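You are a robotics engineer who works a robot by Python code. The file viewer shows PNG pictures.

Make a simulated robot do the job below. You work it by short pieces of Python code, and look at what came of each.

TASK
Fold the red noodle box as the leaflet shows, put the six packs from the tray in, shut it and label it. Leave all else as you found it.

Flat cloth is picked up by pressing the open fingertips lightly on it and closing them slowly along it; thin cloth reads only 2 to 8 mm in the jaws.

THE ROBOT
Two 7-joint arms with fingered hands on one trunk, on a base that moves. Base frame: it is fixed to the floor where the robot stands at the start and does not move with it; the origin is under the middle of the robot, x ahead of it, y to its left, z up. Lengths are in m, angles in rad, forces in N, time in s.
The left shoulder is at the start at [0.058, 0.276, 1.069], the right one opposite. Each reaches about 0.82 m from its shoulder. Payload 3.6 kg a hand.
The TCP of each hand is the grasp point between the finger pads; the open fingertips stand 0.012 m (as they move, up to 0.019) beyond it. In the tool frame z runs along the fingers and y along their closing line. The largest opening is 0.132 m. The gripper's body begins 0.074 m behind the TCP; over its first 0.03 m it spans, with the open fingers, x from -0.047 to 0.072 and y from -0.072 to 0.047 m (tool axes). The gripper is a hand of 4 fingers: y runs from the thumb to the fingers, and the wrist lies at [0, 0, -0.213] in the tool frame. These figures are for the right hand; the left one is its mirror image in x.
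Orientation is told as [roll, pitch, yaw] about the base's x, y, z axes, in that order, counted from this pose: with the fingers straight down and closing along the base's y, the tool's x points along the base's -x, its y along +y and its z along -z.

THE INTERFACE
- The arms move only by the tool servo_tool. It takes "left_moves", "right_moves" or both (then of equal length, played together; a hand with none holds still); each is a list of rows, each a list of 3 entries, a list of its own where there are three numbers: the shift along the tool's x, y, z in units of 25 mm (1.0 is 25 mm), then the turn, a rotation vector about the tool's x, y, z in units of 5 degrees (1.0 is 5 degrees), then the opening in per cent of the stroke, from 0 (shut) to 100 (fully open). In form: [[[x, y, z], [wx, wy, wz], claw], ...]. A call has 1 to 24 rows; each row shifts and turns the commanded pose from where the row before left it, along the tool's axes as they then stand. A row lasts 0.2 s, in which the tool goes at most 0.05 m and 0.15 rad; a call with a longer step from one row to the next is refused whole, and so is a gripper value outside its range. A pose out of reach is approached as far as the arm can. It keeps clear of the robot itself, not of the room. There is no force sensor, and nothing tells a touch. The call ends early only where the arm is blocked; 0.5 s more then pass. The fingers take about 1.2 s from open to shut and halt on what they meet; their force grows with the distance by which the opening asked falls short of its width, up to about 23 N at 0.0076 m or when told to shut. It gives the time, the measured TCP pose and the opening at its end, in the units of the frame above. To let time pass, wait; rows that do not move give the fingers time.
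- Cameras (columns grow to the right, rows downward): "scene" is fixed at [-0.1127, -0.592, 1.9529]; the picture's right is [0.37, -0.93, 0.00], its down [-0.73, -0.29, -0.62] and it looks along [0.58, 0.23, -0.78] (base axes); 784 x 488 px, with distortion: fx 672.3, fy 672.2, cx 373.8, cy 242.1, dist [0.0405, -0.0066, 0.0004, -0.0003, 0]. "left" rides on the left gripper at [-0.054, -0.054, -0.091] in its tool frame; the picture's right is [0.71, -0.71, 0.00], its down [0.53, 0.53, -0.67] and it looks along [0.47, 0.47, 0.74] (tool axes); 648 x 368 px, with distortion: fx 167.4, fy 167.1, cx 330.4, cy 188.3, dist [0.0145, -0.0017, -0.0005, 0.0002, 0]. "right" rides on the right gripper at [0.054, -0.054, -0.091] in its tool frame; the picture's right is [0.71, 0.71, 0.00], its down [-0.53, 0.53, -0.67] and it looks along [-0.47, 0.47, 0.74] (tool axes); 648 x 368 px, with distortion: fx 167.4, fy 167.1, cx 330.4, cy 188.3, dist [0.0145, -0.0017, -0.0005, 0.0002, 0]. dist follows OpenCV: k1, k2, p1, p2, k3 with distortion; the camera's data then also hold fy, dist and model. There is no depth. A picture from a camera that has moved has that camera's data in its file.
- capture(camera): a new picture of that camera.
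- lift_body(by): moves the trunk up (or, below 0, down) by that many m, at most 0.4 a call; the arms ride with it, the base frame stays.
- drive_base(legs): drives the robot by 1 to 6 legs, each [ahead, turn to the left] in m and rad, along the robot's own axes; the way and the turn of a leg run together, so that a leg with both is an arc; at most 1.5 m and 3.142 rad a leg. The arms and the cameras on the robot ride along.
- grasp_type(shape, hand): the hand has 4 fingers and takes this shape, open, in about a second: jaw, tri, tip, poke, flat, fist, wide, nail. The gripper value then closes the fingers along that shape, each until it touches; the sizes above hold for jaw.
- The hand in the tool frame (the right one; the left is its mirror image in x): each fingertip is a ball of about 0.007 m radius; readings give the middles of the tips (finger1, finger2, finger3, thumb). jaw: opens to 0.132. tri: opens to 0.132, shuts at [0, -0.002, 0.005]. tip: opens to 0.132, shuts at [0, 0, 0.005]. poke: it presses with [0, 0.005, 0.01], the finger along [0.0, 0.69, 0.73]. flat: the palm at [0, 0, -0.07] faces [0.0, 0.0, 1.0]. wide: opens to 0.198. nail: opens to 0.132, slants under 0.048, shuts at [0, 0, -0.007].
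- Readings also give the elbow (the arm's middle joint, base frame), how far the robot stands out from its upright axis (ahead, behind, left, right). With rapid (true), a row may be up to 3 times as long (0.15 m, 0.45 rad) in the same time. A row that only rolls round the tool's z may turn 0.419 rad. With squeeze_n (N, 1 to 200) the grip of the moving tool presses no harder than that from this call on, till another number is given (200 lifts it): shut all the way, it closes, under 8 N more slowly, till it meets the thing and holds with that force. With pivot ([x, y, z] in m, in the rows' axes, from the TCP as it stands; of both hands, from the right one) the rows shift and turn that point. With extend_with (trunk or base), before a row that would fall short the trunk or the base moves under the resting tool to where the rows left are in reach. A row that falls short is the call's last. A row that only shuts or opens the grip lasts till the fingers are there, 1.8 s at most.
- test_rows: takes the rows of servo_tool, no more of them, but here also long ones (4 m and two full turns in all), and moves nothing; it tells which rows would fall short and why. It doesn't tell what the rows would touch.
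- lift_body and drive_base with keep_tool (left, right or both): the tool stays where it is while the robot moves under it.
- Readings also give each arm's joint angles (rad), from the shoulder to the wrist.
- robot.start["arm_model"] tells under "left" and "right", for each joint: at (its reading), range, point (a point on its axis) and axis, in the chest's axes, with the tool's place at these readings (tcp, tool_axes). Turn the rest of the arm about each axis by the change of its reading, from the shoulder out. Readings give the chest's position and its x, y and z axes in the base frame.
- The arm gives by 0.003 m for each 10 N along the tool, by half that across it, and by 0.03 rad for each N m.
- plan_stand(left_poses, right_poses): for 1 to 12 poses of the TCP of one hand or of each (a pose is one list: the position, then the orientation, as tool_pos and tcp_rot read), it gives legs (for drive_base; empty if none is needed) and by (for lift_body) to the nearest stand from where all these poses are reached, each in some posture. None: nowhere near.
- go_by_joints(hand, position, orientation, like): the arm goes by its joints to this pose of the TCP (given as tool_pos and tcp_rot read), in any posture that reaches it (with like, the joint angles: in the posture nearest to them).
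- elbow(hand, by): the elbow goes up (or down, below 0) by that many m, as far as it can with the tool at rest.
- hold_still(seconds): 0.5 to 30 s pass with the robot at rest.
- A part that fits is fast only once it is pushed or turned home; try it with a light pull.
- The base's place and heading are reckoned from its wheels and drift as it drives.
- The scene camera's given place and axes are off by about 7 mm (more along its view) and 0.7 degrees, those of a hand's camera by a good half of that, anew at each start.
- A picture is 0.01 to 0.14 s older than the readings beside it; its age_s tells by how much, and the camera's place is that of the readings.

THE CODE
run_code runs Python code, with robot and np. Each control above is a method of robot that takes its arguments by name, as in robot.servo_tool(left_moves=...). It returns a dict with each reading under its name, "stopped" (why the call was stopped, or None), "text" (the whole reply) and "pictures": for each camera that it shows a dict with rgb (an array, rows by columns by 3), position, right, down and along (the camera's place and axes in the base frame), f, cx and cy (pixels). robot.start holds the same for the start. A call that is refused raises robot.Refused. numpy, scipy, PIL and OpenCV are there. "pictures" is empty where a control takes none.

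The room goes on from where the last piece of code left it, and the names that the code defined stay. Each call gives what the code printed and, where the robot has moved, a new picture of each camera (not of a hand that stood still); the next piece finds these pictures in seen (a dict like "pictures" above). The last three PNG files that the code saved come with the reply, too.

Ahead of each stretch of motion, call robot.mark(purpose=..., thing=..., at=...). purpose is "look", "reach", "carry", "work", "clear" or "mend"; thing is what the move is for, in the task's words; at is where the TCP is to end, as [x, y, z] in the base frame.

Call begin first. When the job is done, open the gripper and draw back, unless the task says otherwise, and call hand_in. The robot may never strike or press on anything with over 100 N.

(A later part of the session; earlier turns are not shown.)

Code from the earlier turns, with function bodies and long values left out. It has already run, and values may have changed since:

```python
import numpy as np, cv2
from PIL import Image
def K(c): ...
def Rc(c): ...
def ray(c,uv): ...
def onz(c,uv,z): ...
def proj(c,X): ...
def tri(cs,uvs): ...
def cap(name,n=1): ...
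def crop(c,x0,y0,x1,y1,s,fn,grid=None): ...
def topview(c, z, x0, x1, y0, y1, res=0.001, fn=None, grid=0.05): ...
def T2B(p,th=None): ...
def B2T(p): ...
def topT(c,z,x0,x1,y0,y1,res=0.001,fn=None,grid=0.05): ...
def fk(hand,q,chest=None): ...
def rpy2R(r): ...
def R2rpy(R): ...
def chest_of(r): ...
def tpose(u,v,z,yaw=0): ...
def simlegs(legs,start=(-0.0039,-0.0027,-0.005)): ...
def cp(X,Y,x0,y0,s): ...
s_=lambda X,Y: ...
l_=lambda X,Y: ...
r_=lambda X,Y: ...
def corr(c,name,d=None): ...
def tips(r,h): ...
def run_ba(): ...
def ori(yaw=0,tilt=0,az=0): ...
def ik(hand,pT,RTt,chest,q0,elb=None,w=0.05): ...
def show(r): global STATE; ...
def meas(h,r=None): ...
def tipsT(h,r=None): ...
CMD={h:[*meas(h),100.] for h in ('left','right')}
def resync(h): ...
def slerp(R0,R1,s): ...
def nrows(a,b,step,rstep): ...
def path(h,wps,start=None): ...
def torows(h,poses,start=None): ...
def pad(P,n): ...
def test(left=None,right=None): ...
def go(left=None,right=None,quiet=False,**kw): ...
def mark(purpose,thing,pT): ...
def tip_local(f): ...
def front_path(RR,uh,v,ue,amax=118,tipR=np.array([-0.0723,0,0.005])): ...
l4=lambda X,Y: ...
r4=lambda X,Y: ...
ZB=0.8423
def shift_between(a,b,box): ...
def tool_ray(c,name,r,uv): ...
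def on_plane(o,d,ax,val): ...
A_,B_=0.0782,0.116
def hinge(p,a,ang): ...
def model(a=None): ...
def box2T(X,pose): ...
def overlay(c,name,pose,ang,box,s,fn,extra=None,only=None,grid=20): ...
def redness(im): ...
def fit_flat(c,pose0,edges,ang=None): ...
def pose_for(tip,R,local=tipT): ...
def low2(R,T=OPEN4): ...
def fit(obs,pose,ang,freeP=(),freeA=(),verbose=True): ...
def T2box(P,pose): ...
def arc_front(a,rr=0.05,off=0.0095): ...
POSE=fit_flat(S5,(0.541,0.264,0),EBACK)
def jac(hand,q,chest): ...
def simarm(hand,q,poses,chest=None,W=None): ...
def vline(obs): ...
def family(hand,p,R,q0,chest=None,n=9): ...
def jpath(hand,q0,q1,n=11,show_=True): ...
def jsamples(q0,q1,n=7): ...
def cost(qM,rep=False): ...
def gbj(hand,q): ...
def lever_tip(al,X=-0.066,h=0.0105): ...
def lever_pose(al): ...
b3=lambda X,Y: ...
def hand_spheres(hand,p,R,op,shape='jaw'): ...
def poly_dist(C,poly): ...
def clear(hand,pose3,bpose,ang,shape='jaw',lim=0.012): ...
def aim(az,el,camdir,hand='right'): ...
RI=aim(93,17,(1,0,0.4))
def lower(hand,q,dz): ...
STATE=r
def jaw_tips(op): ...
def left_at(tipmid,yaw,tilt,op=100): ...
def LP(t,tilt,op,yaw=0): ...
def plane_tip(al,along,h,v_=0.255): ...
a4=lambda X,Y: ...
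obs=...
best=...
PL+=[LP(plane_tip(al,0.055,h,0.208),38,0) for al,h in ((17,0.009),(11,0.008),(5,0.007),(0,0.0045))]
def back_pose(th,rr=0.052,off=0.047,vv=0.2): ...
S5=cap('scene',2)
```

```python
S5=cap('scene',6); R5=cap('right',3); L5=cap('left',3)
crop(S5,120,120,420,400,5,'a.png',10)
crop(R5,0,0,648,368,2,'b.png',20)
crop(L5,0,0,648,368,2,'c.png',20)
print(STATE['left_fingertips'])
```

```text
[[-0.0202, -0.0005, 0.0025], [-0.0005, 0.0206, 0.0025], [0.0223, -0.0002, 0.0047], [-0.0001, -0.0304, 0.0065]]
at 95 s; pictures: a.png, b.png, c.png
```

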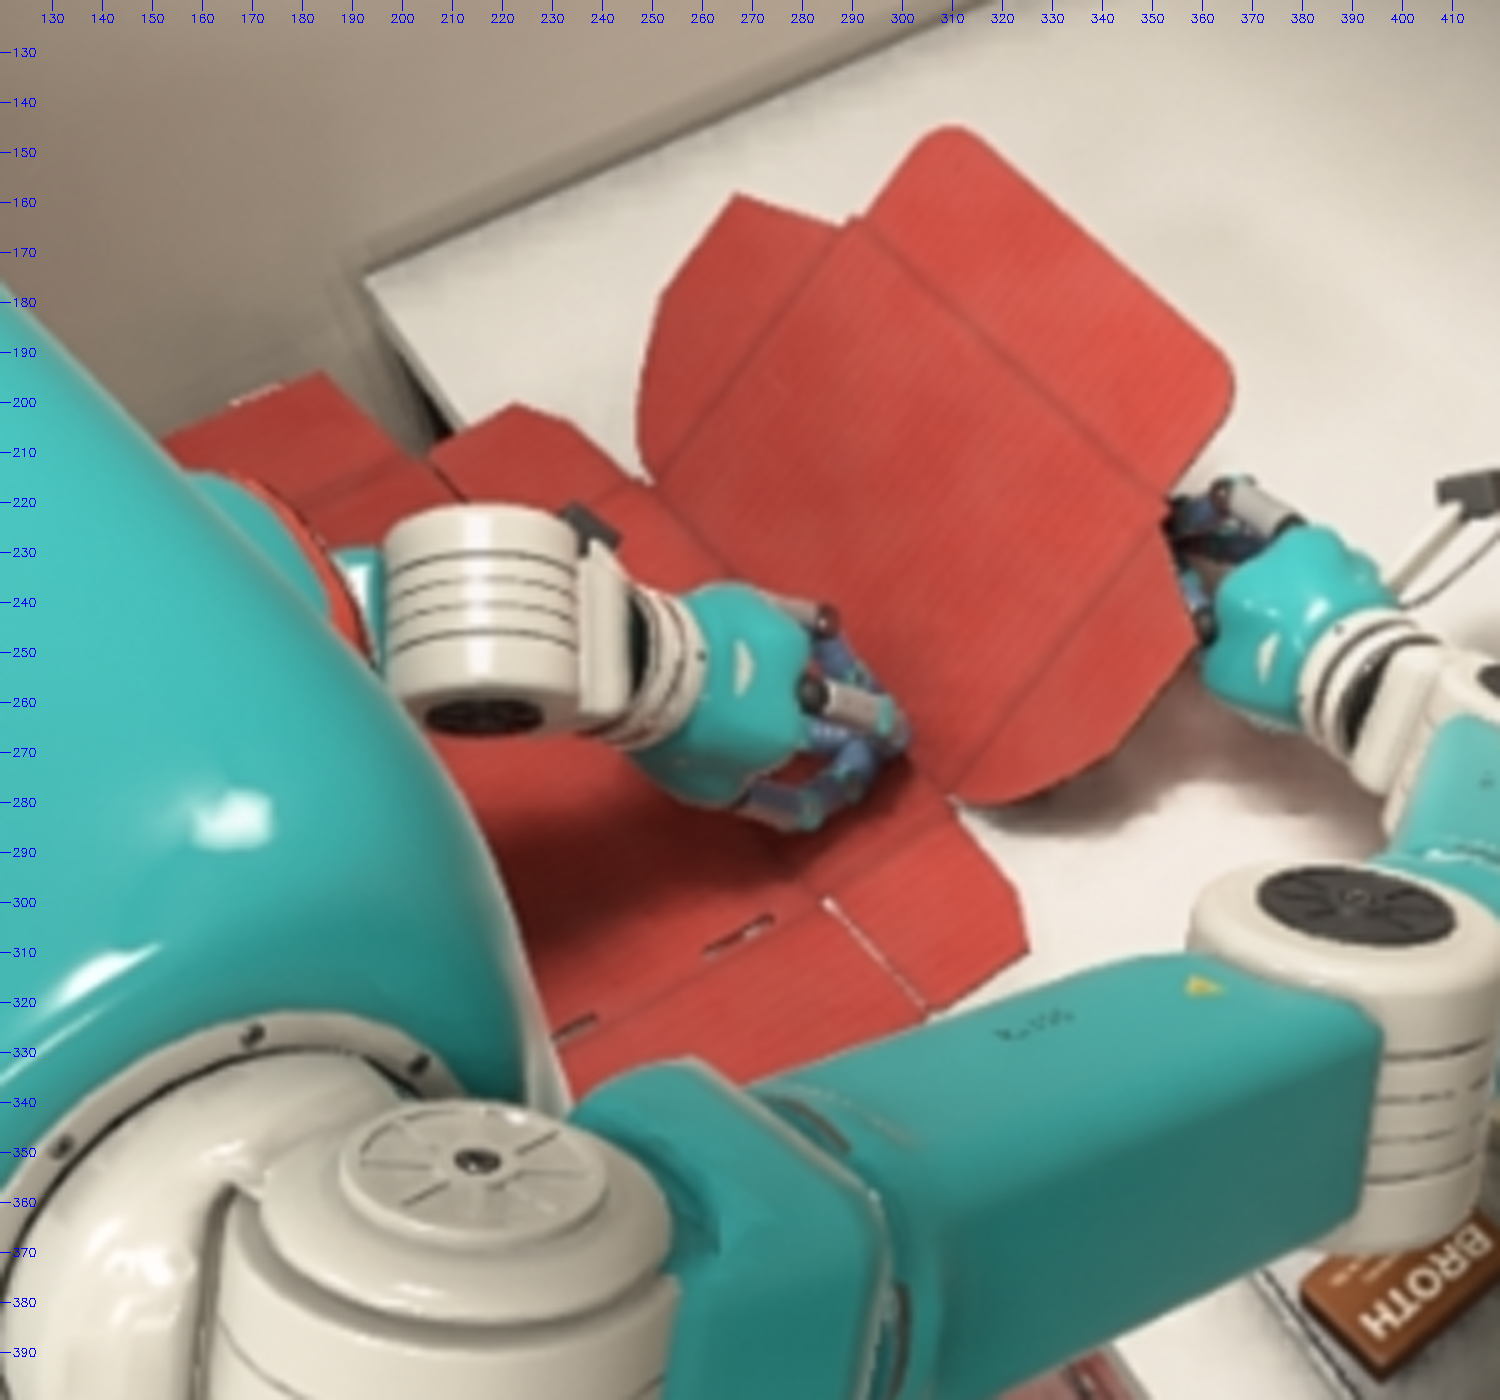

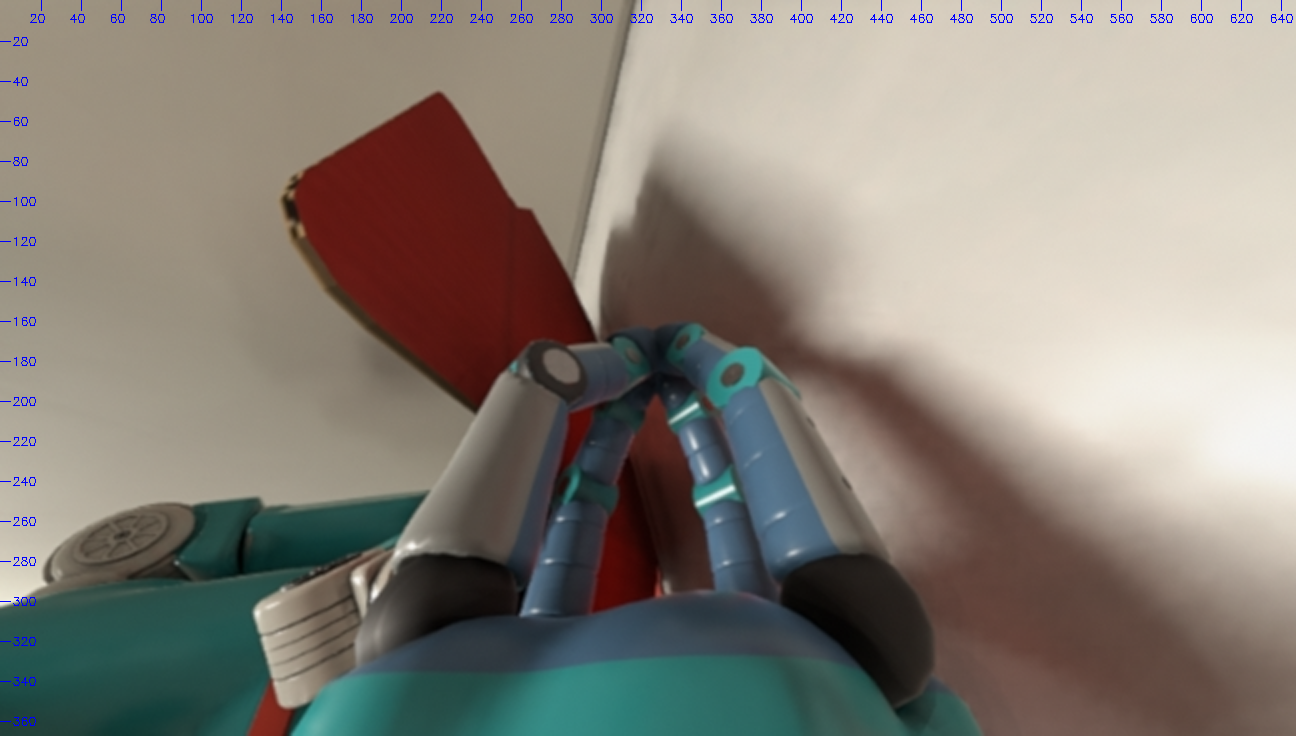

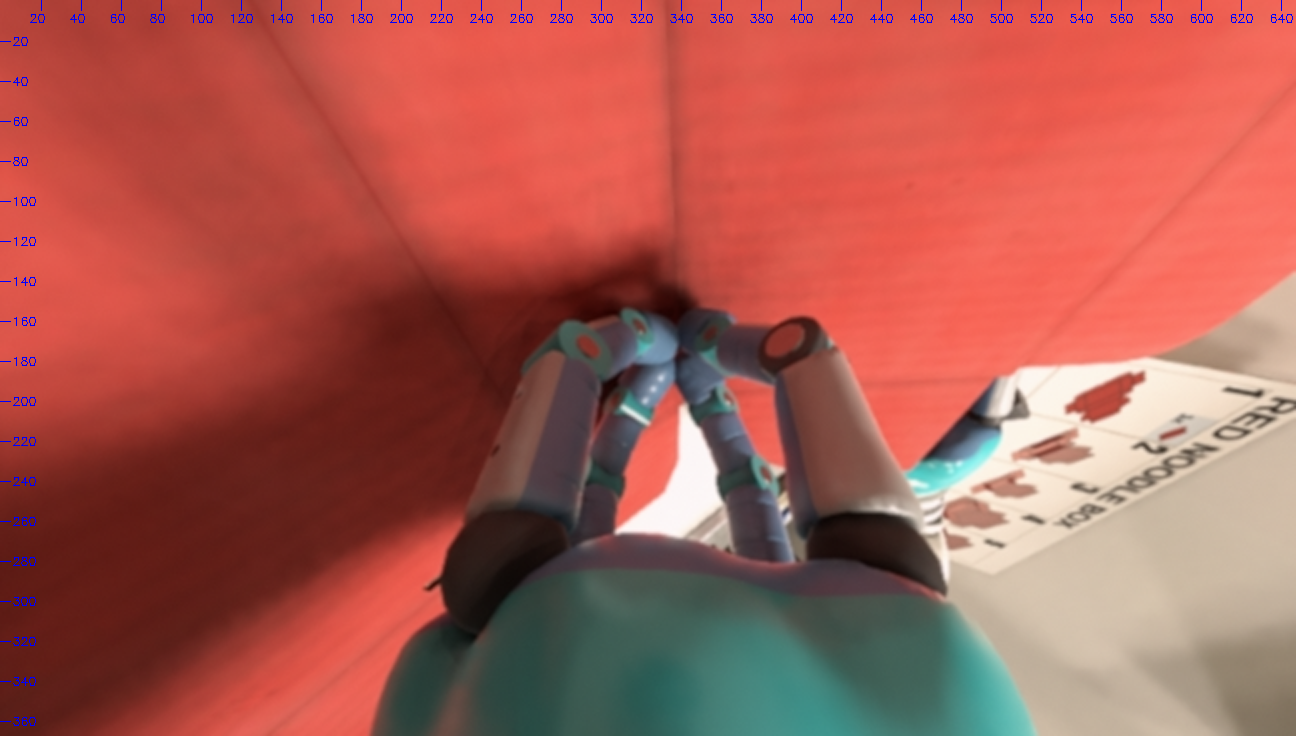

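```python
a5=lambda X,Y:cp(X,Y,120,120,5); b2=lambda X,Y:cp(X,Y,0,0,2)
obs=[(S5,'scene','dL',4,a5(736,192)),(S5,'scene','ebL',2,a5(516,403)),(S5,'scene','iL',2,a5(322,371)),(S5,'scene','l',2,a5(849,216)),(S5,'scene','l',1,a5(1171,500)),(S5,'scene','t',('e',3),a5(1100,248)),(S5,'scene','sRa',1,a5(773,917)),(S5,'scene','sRa',0,a5(704,954)),(S5,'scene','sRb',0,a5(596,1018)),(S5,'scene','ebR',2,a5(1029,951)),(S5,'scene','ebR',0,a5(826,898)),(S5,'scene','dR',4,a5(1200,650)),(S5,'scene','b',1,a5(952,800)),
(L5,'left','b',('e',1),b2(334,60)),(L5,'left','b',('e',3),b2(165,60)),(L5,'left','l',('e',1),b2(600,130)),(R5,'right','t',('e',3),b2(370,130))]
PM,AM_=fit(obs,(0.41,0.26,2,10,0.012),{'f':70,'b':10,'l':30},(0,1,2,3,4),('b','l'))
M=model(AM_)
for k,i in (('b',0),('b',1),('b',2),('b',3),('base',0),('base',3),('f',1),('f',5),('efR',2),('iR',1),('iR',2),('l',1),('t',3),('dR',4)): print(k,i,box2T(M[k][i],PM).round(3))
overlay(S5,'scene',PM,AM_,(120,120,420,400),4,'a.png')
```

```text
pose [  0.4572   0.4182   5.6927 -26.6485  -0.2486] {'b': -23.6, 'l': 16.0} res 52.7
b 0 [0.538 0.313 0.629]
b 1 [0.604 0.32  0.632]
b 2 [0.582 0.544 0.632]
b 3 [0.516 0.537 0.629]
base 0 [0.399 0.296 0.559]
base 3 [0.376 0.527 0.559]
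f 1 [0.352 0.294 0.603]
f 5 [0.329 0.519 0.603]
efR 2 [0.371 0.222 0.592]
iR 1 [0.42  0.156 0.562]
iR 2 [0.545 0.168 0.625]
l 1 [0.743 0.339 0.681]
t 3 [0.799 0.366 0.701]
dR 4 [0.723 0.278 0.672]
at 95 s; pictures: a.png
```

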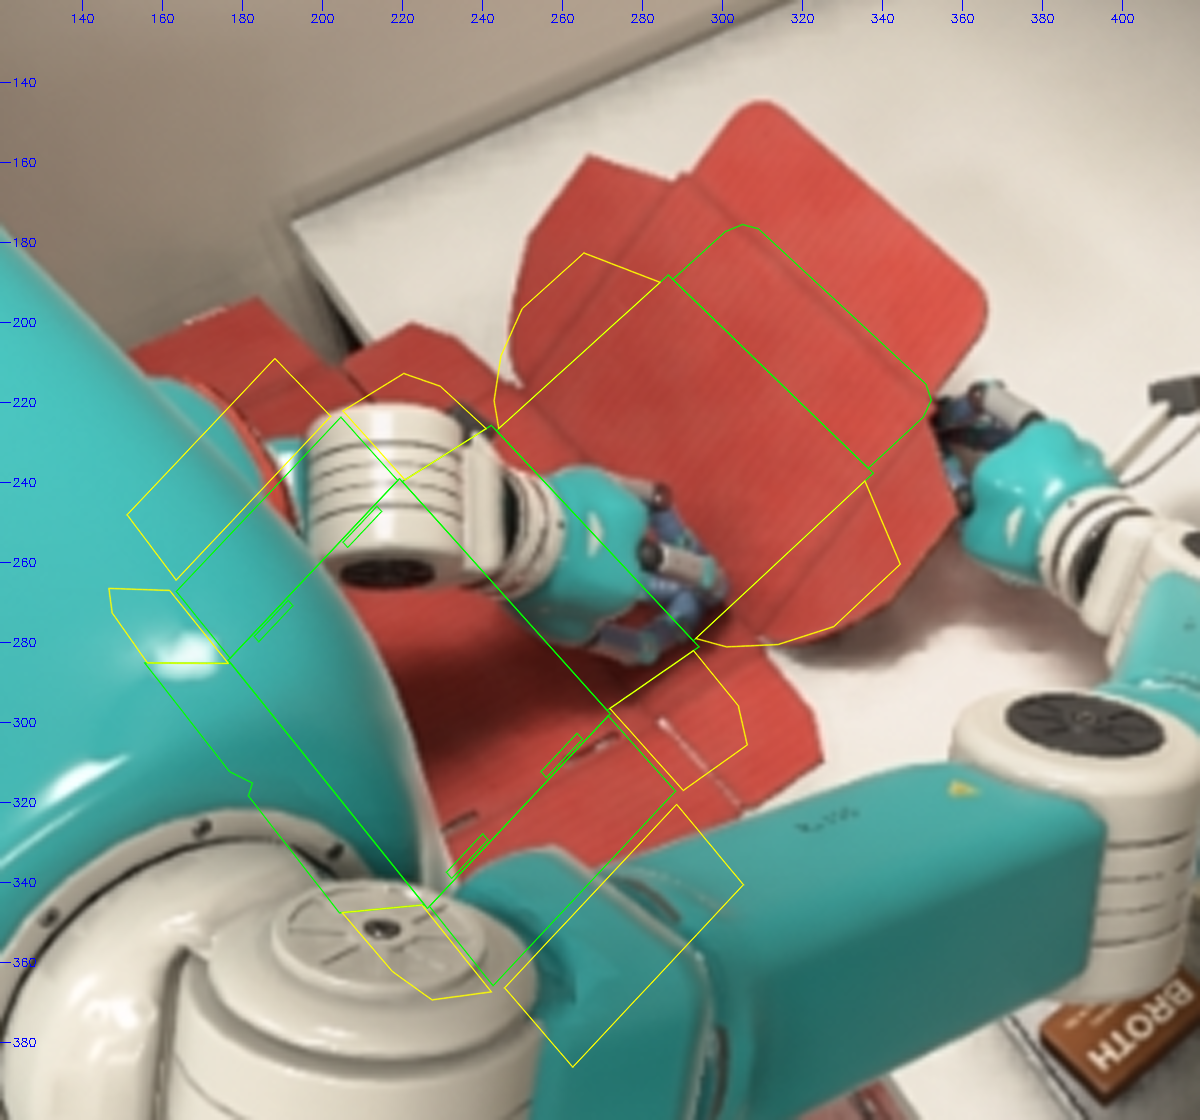

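```python
obs=obs[:13]+[(L5,'left','b',('e',1),(334,60)),(L5,'left','b',('e',3),(165,60)),(L5,'left','l',('e',1),(600,130)),(R5,'right','t',('e',3),(185,65))]
PM,AM_=fit(obs,(0.41,0.26,2,10,0.012),{'f':70,'b':10,'l':30},(0,1,2,3,4),('b','l'))
M=model(AM_)
for k,i in (('b',0),('b',1),('b',2),('b',3),('base',0),('base',3),('f',1),('f',5),('efR',2),('iR',1),('iR',2),('l',1),('t',3),('dR',4)): print(k,i,box2T(M[k][i],PM).round(3))
overlay(S5,'scene',PM,AM_,(120,120,420,400),4,'a.png')
print(clear('right',tuple(CMD['right']),PM,AM_),clear('left',(*meas('left'),10),PM,AM_))
```

```text
pose [0.4183 0.2556 5.748  7.4321 0.0154] {'b': 5.6, 'l': 43.7} res 2.9
b 0 [0.507 0.151 0.848]
b 1 [0.573 0.158 0.845]
b 2 [0.551 0.382 0.845]
b 3 [0.484 0.376 0.848]
base 0 [0.353 0.132 0.868]
base 3 [0.33  0.363 0.868]
f 1 [0.338 0.134 0.931]
f 5 [0.316 0.359 0.931]
efR 2 [0.349 0.061 0.915]
iR 1 [ 0.375 -0.008  0.867]
iR 2 [0.513 0.006 0.849]
l 1 [0.682 0.175 0.944]
t 3 [0.726 0.2   0.986]
dR 4 [0.668 0.114 0.926]
{'l': 'f3 7', 'dR': 'body -7', 'table': 'f2 11'} {'b': 'f1 -3', 'l': 'f4 6', 'table': 'f1 3'}
at 95 s; pictures: a.png
```

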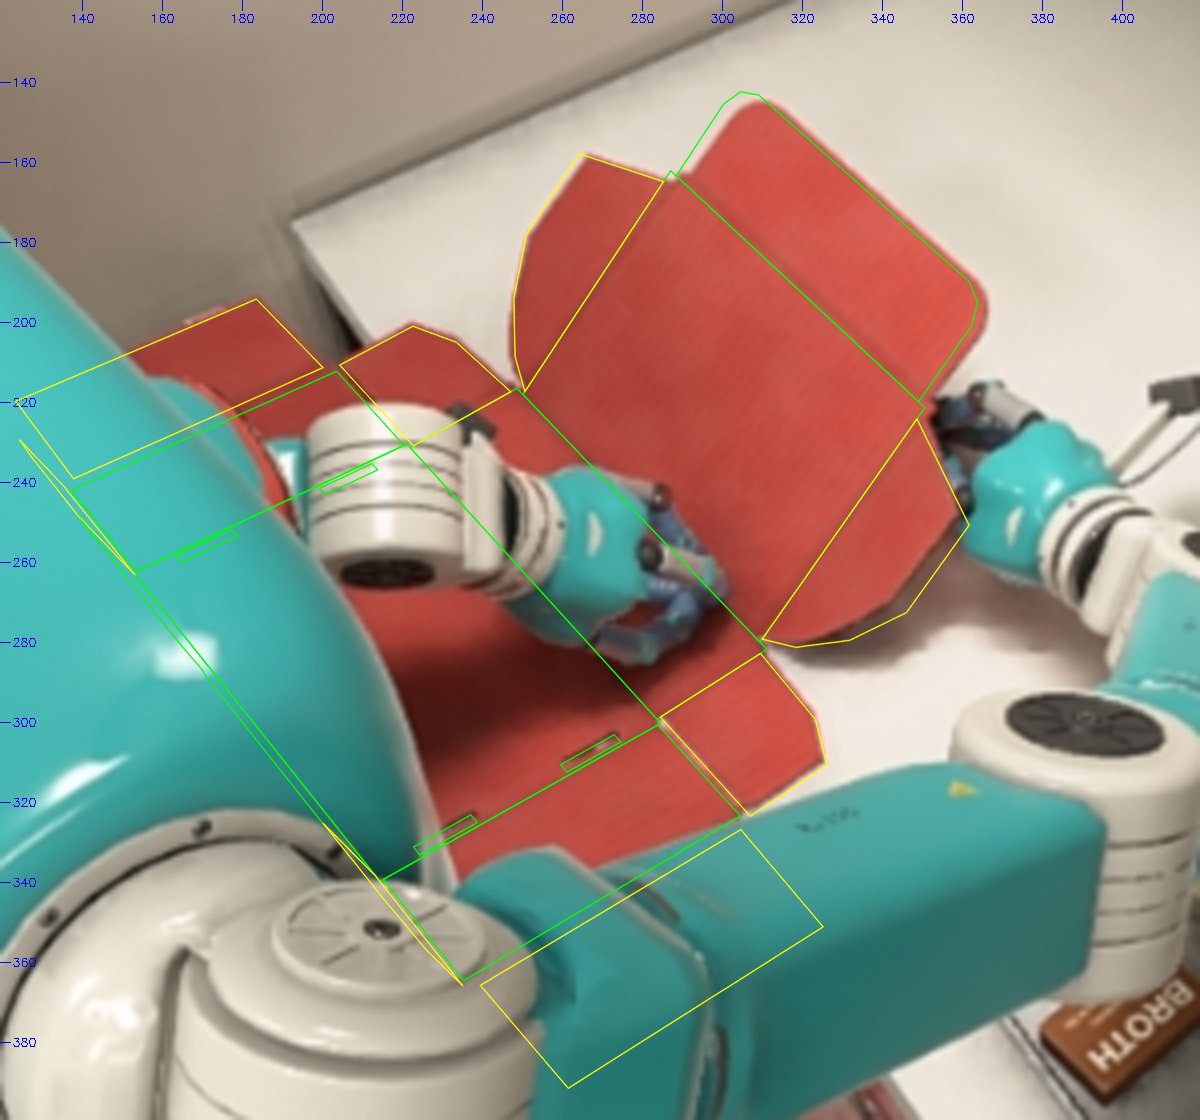

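```python
RI2=aim(89,18.5,(1,0,0.4)); RI3=aim(85,20,(1,0,0.4))
pl=CMD['left'][0].copy(); pr=CMD['right'][0].copy()
PL=path('left',[(pl+[0.004,0.002,0.005],None,None,1),(pl+[0.012,0.003,0.0055],None,None,1),(pl+[0.052,0.003,0.0055],None,None,5)])
PR=path('right',[(pr,None,None,2),([0.732,0.186,0.887],RI2,None,5)])
test(PL,PR+path('right',[([0.762,0.168,0.89],RI3,None,5)],start=list(PR[-1])))
mark('mend','red noodle box',PL[-1][0])
r=go(PL,PR); print(tipsT('left').round(4))
S5=cap('scene',3)
PM2=PM.copy(); PM2[0]+=0.04
overlay(S5,'scene',PM2,AM_,(120,100,440,400),4,'a.png')
```

```text
left 7 every row is in reach
left 
right 12 every row is in reach
right 
left p [0.6046 0.2108 0.8602] z [ 0.61 -0.   -0.79] y [-0.56 -0.71 -0.43] open 0.0 elb [0.235 0.366 0.974] q [ 0.14  0.04 -0.68  1.8  -0.24 -1.31 -1.77]
right p [0.7338 0.1847 0.8878] z [ 0.02  0.95 -0.31] y [-0.41 -0.28 -0.87] open 0.0 elb [ 0.537 -0.156  1.128] q [ 1.06  0.26 -1.66  0.61  0.22  0.77 -1.75]
chest [0.195 0.081 1.279] t 97.3
left joints allow a turn about the tool's z of [3.316, -0.524]
right joints allow a turn about the tool's z of [5.061, -1.396]
 err left [-2.3 -0.2  2.7] [ 0.   0.1 -0.1]
 err right [ 1.8 -1.3  0.8] [ 0.1 -0.2 -0. ]
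[[0.6044 0.2145 0.8543]
 [0.605  0.2073 0.8531]
 [0.6114 0.2075 0.8583]
 [0.6102 0.2154 0.8587]]
at 97 s; pictures: scene, right, left, a.png
```

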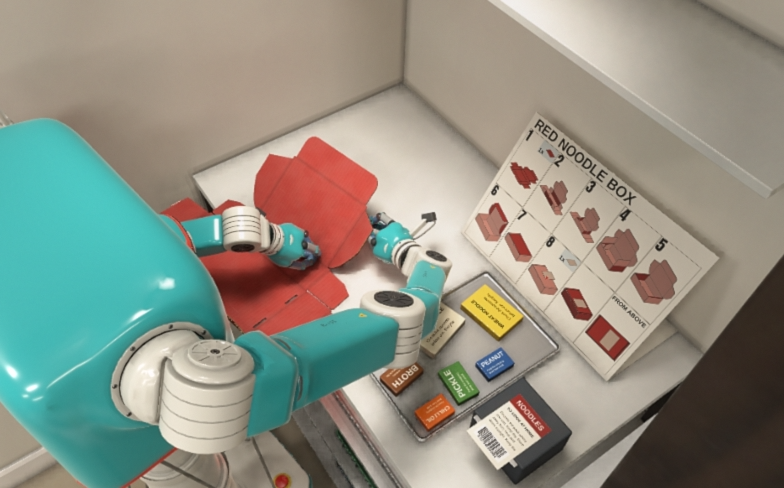

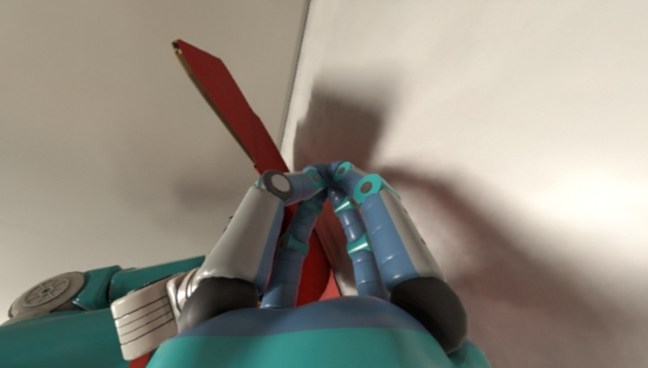

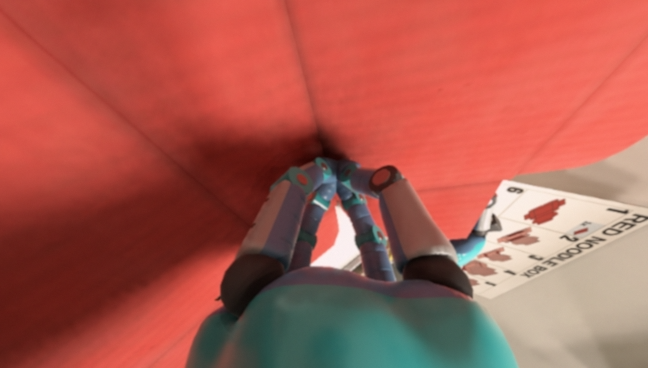

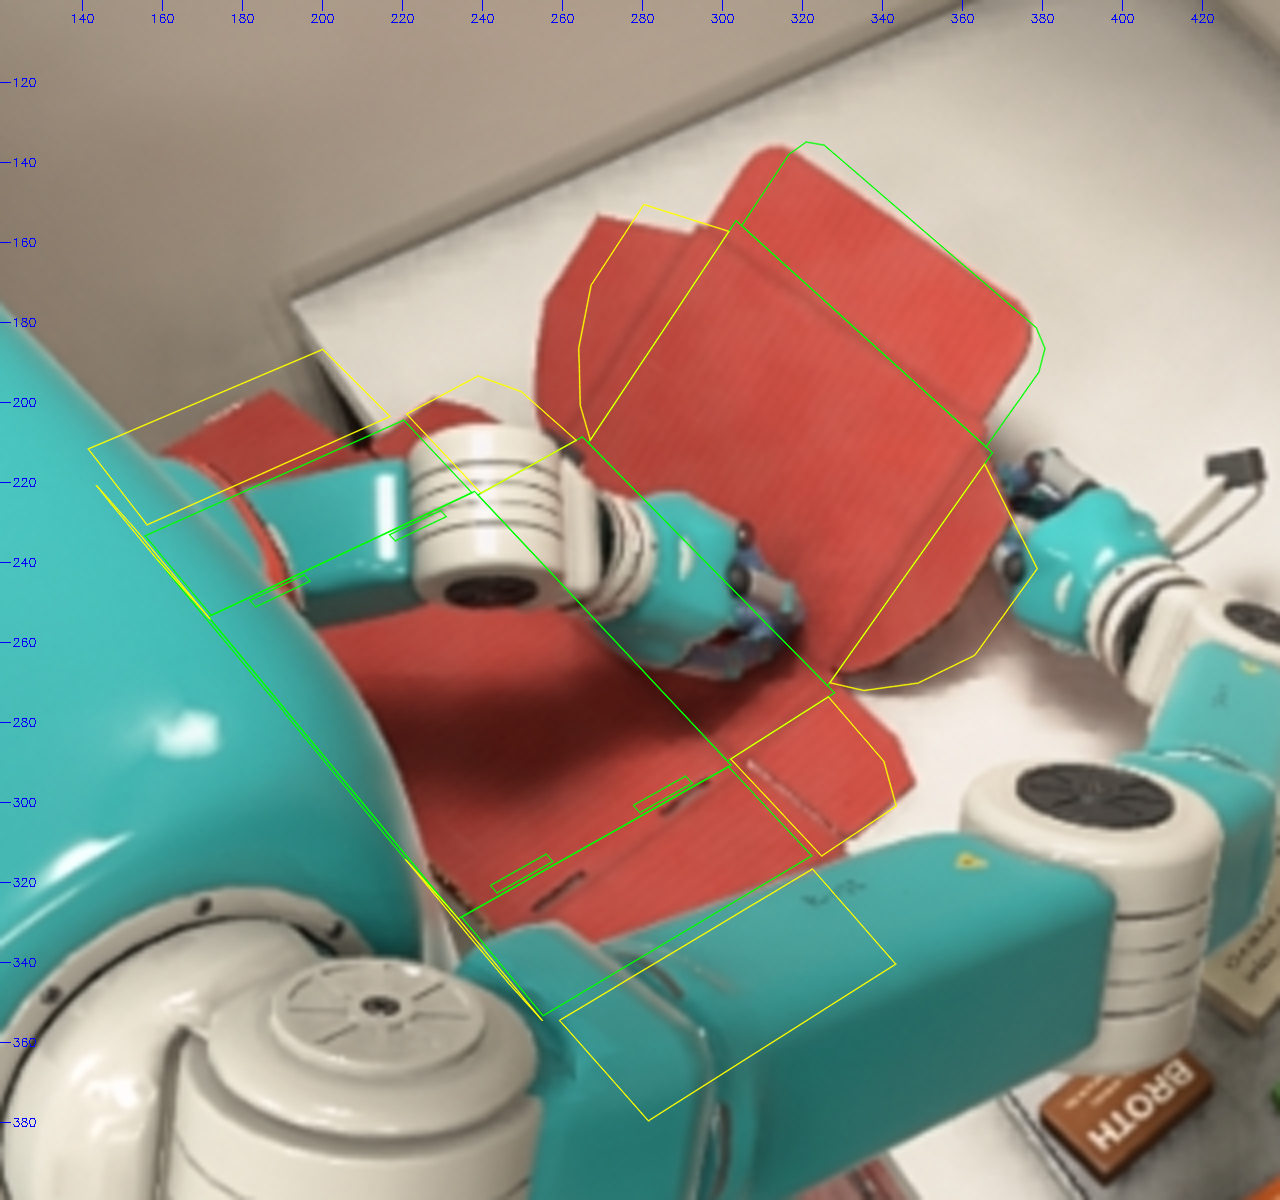

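```python
import inspect
S6=cap('scene',6); L6=cap('left',4); R6=cap('right',4)
Image.fromarray(S6['rgb']).resize((1568,976),Image.LANCZOS).save('s.png')
Image.fromarray(L6['rgb']).resize((1296,736),Image.LANCZOS).save('l.png')
Image.fromarray(R6['rgb']).resize((1296,736),Image.LANCZOS).save('r.png')
show(STATE)
```

```text
left p [0.6046 0.2108 0.8602] z [ 0.61 -0.   -0.79] y [-0.56 -0.71 -0.43] open 0.0 elb [0.235 0.366 0.974] q [ 0.14  0.04 -0.68  1.8  -0.24 -1.31 -1.77]
right p [0.7338 0.1847 0.8878] z [ 0.02  0.95 -0.31] y [-0.41 -0.28 -0.87] open 0.0 elb [ 0.537 -0.156  1.128] q [ 1.06  0.26 -1.66  0.61  0.22  0.77 -1.75]
chest [0.195 0.081 1.279] t 97.3
left joints allow a turn about the tool's z of [3.316, -0.524]
right joints allow a turn about the tool's z of [5.061, -1.396]
at 97 s; pictures: s.png, l.png, r.png
```

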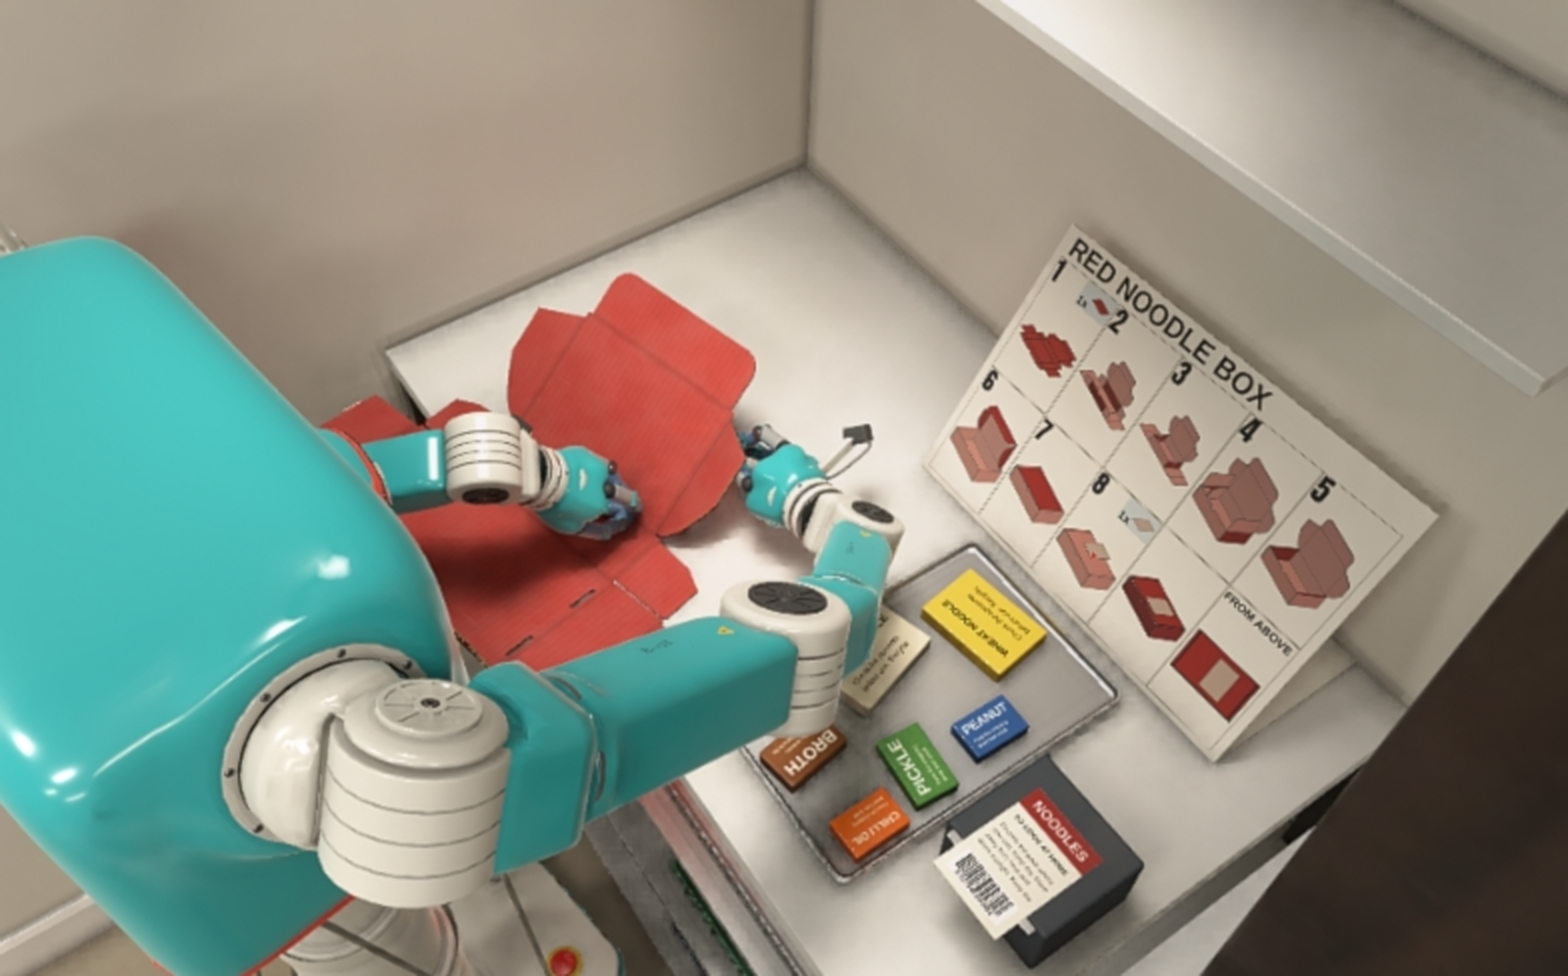

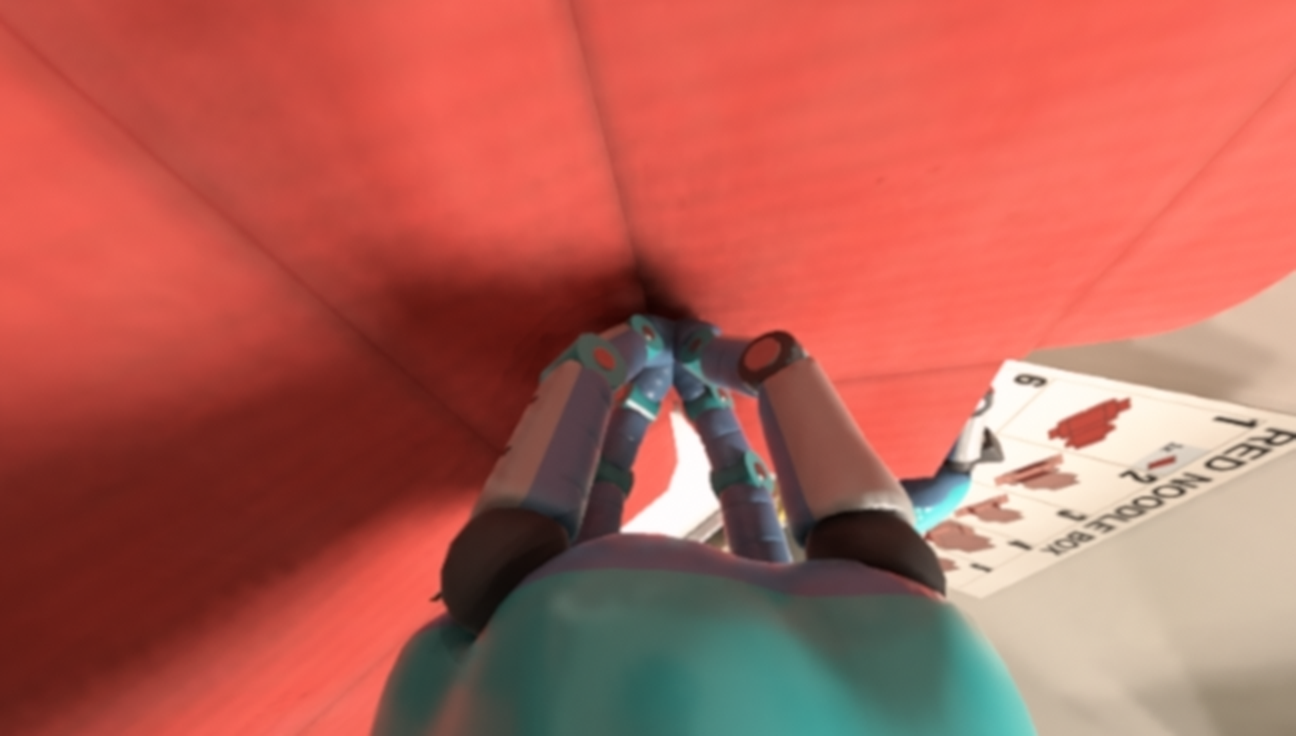

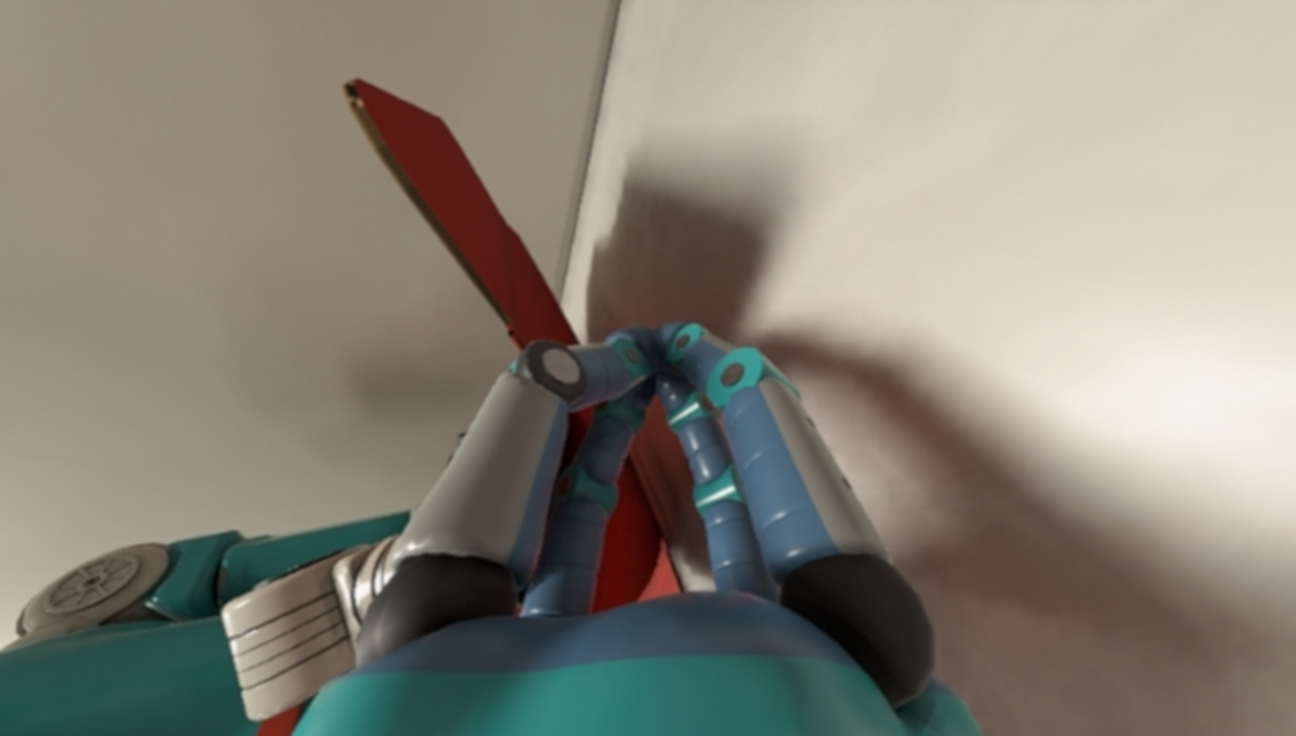

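```python
crop(S6,150,120,400,350,5,'a.png',grid=20)
print(PM,AM_)
overlay(S6,'scene',(0.45,0.25,13.5,3),dict(AM_),(150,120,400,350),5,'b.png')
```

```text
[0.4182795  0.25556231 5.7479744  7.43208068 0.01539059] {'f': 70, 'b': np.float64(5.618702414150015), 'l': np.float64(43.69719117229731)}
at 97 s; pictures: a.png, b.png
```

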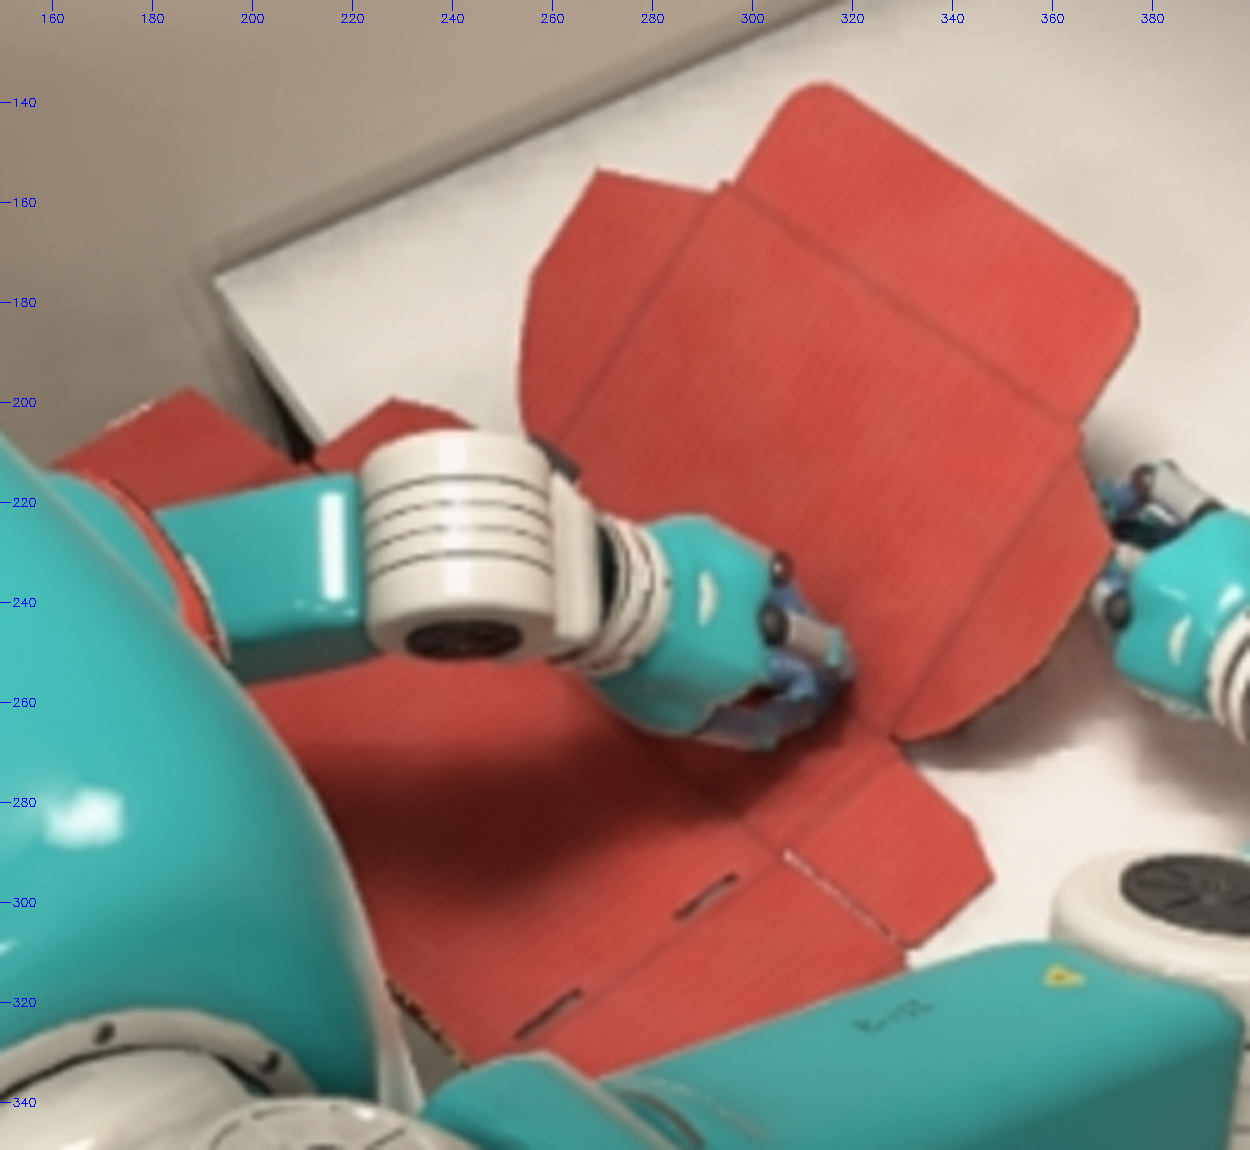

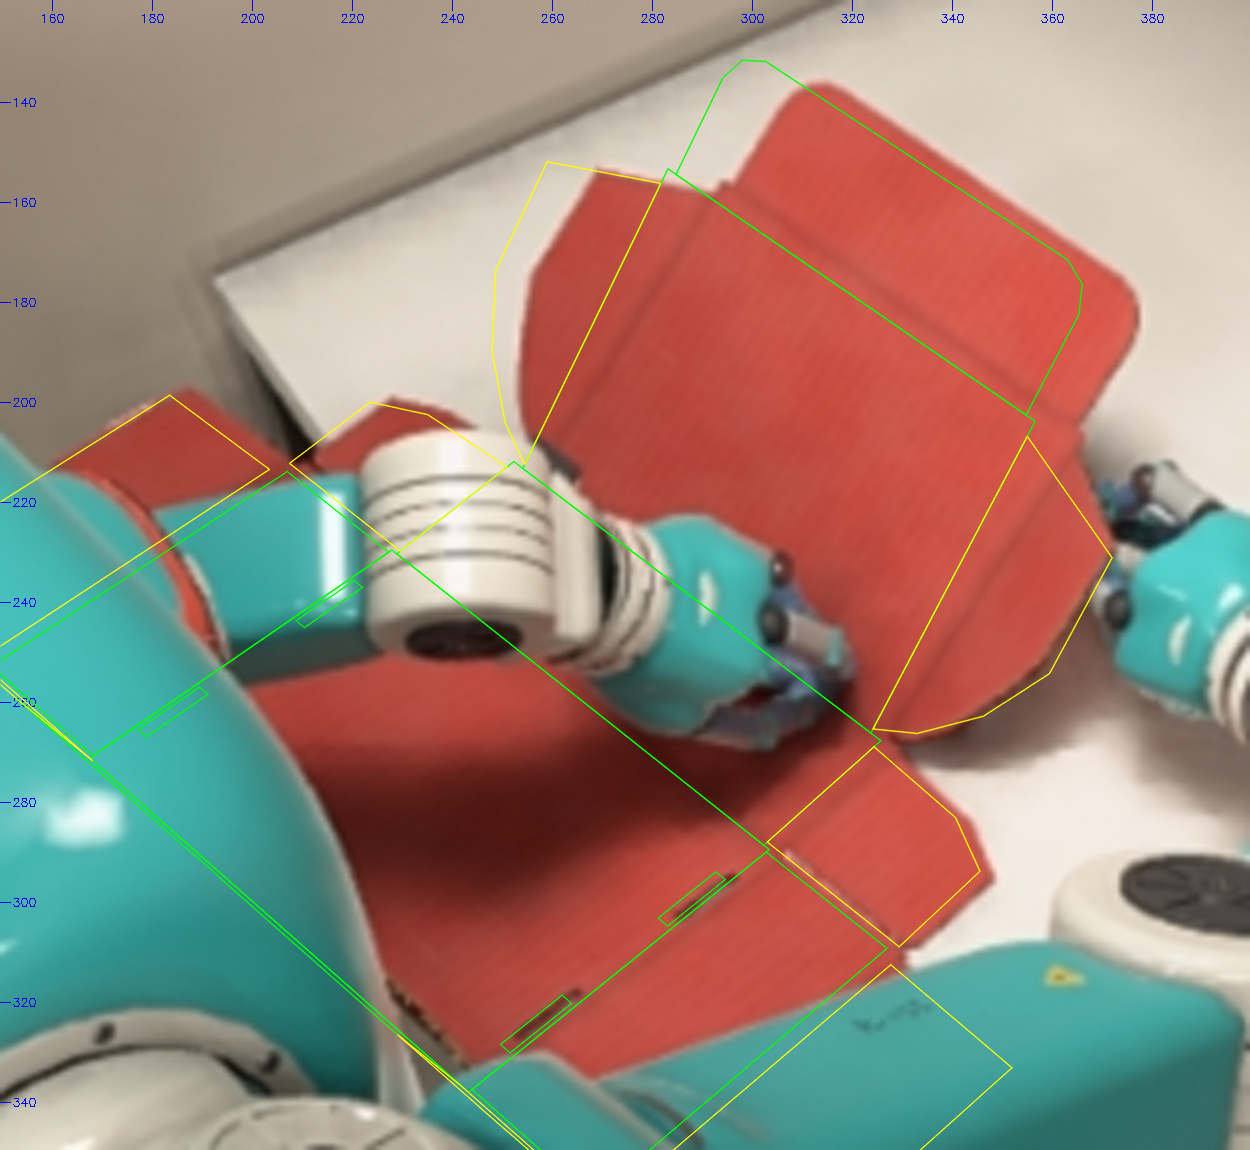

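```python
c_=lambda X,Y: cp(X,Y,150,120,5)
obs=[(S6,'scene','dL',4,c_(598,168)),(S6,'scene','dL',3,c_(533,273)),(S6,'scene','l',2,c_(724,181)),(S6,'scene','l',1,c_(1084,434)),
(S6,'scene','l',0,c_(890,735)),(S6,'scene','ebR',2,c_(995,879)),(S6,'scene','ebR',3,c_(972,820)),(S6,'scene','ebR',1,c_(912,948)),(S6,'scene','ebR',0,c_(784,849)),
(S6,'scene','ebL',2,c_(393,397)),(S6,'scene','iL',2,c_(191,387)),(S6,'scene','dR',4,c_(1113,543))]
PN,AN=fit(obs,(0.45,0.25,13.5,3,0.003),dict(AM_,dR=20),freeP=(0,1,2,3,4),freeA=('b','l','dR','dL'))
PN2,AN2=fit(obs,(0.45,0.25,13.5,0,0.0),dict(AM_,dR=20),freeP=(0,1,2),freeA=('b','l','dR','dL'))
overlay(S6,'scene',PN,AN,(150,120,400,350),5,'b.png')
print(T2box(tipsT('left'),PN).round(4))
print(clear('right',CMD['right'],PN,AN,lim=0.03)); print(clear('left',CMD['left'],PN,AN,lim=0.03))
print(CMD)
```

```text
pose [ 0.4601  0.2468 12.7306 20.012   0.0232] {'b': 23.7, 'l': 32.6, 'dR': 29.0, 'dL': 0.8} res 0.8
pose [ 0.4548  0.2443 12.6643  0.      0.    ] {'b': 2.3, 'l': 34.2, 'dR': 29.2, 'dL': 0.6} res 1.0
[[ 0.1336 -0.0633  0.012 ]
 [ 0.1326 -0.0705  0.0108]
 [ 0.1389 -0.0717  0.016 ]
 [ 0.1394 -0.0637  0.0164]]
{'l': 'f3 7', 't': 'f4 21', 'dR': 'f3 -8', 'table': 'f2 14'}
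{'base': 'f2 21', 'b': 'f1 -1', 'l': 'f1 0', 'ebR': 'f2 27', 'dR': 'f3 25', 'table': 'f1 2'}
{'left': [array([0.60682215, 0.211     , 0.85748742]), array([[ 0.55720775, -0.55720775,  0.61566148],
       [-0.70710678, -0.70710678,  0.        ],
       [ 0.4353384 , -0.4353384 , -0.78801075]]), 0.0], 'right': [array([0.732, 0.186, 0.887]), array([[ 0.91153442, -0.41089059,  0.01655053],
       [-0.14472173, -0.28286355,  0.94817922],
       [-0.38491637, -0.86669322, -0.31730466]]), 0.0]}
at 97 s; pictures: b.png
```

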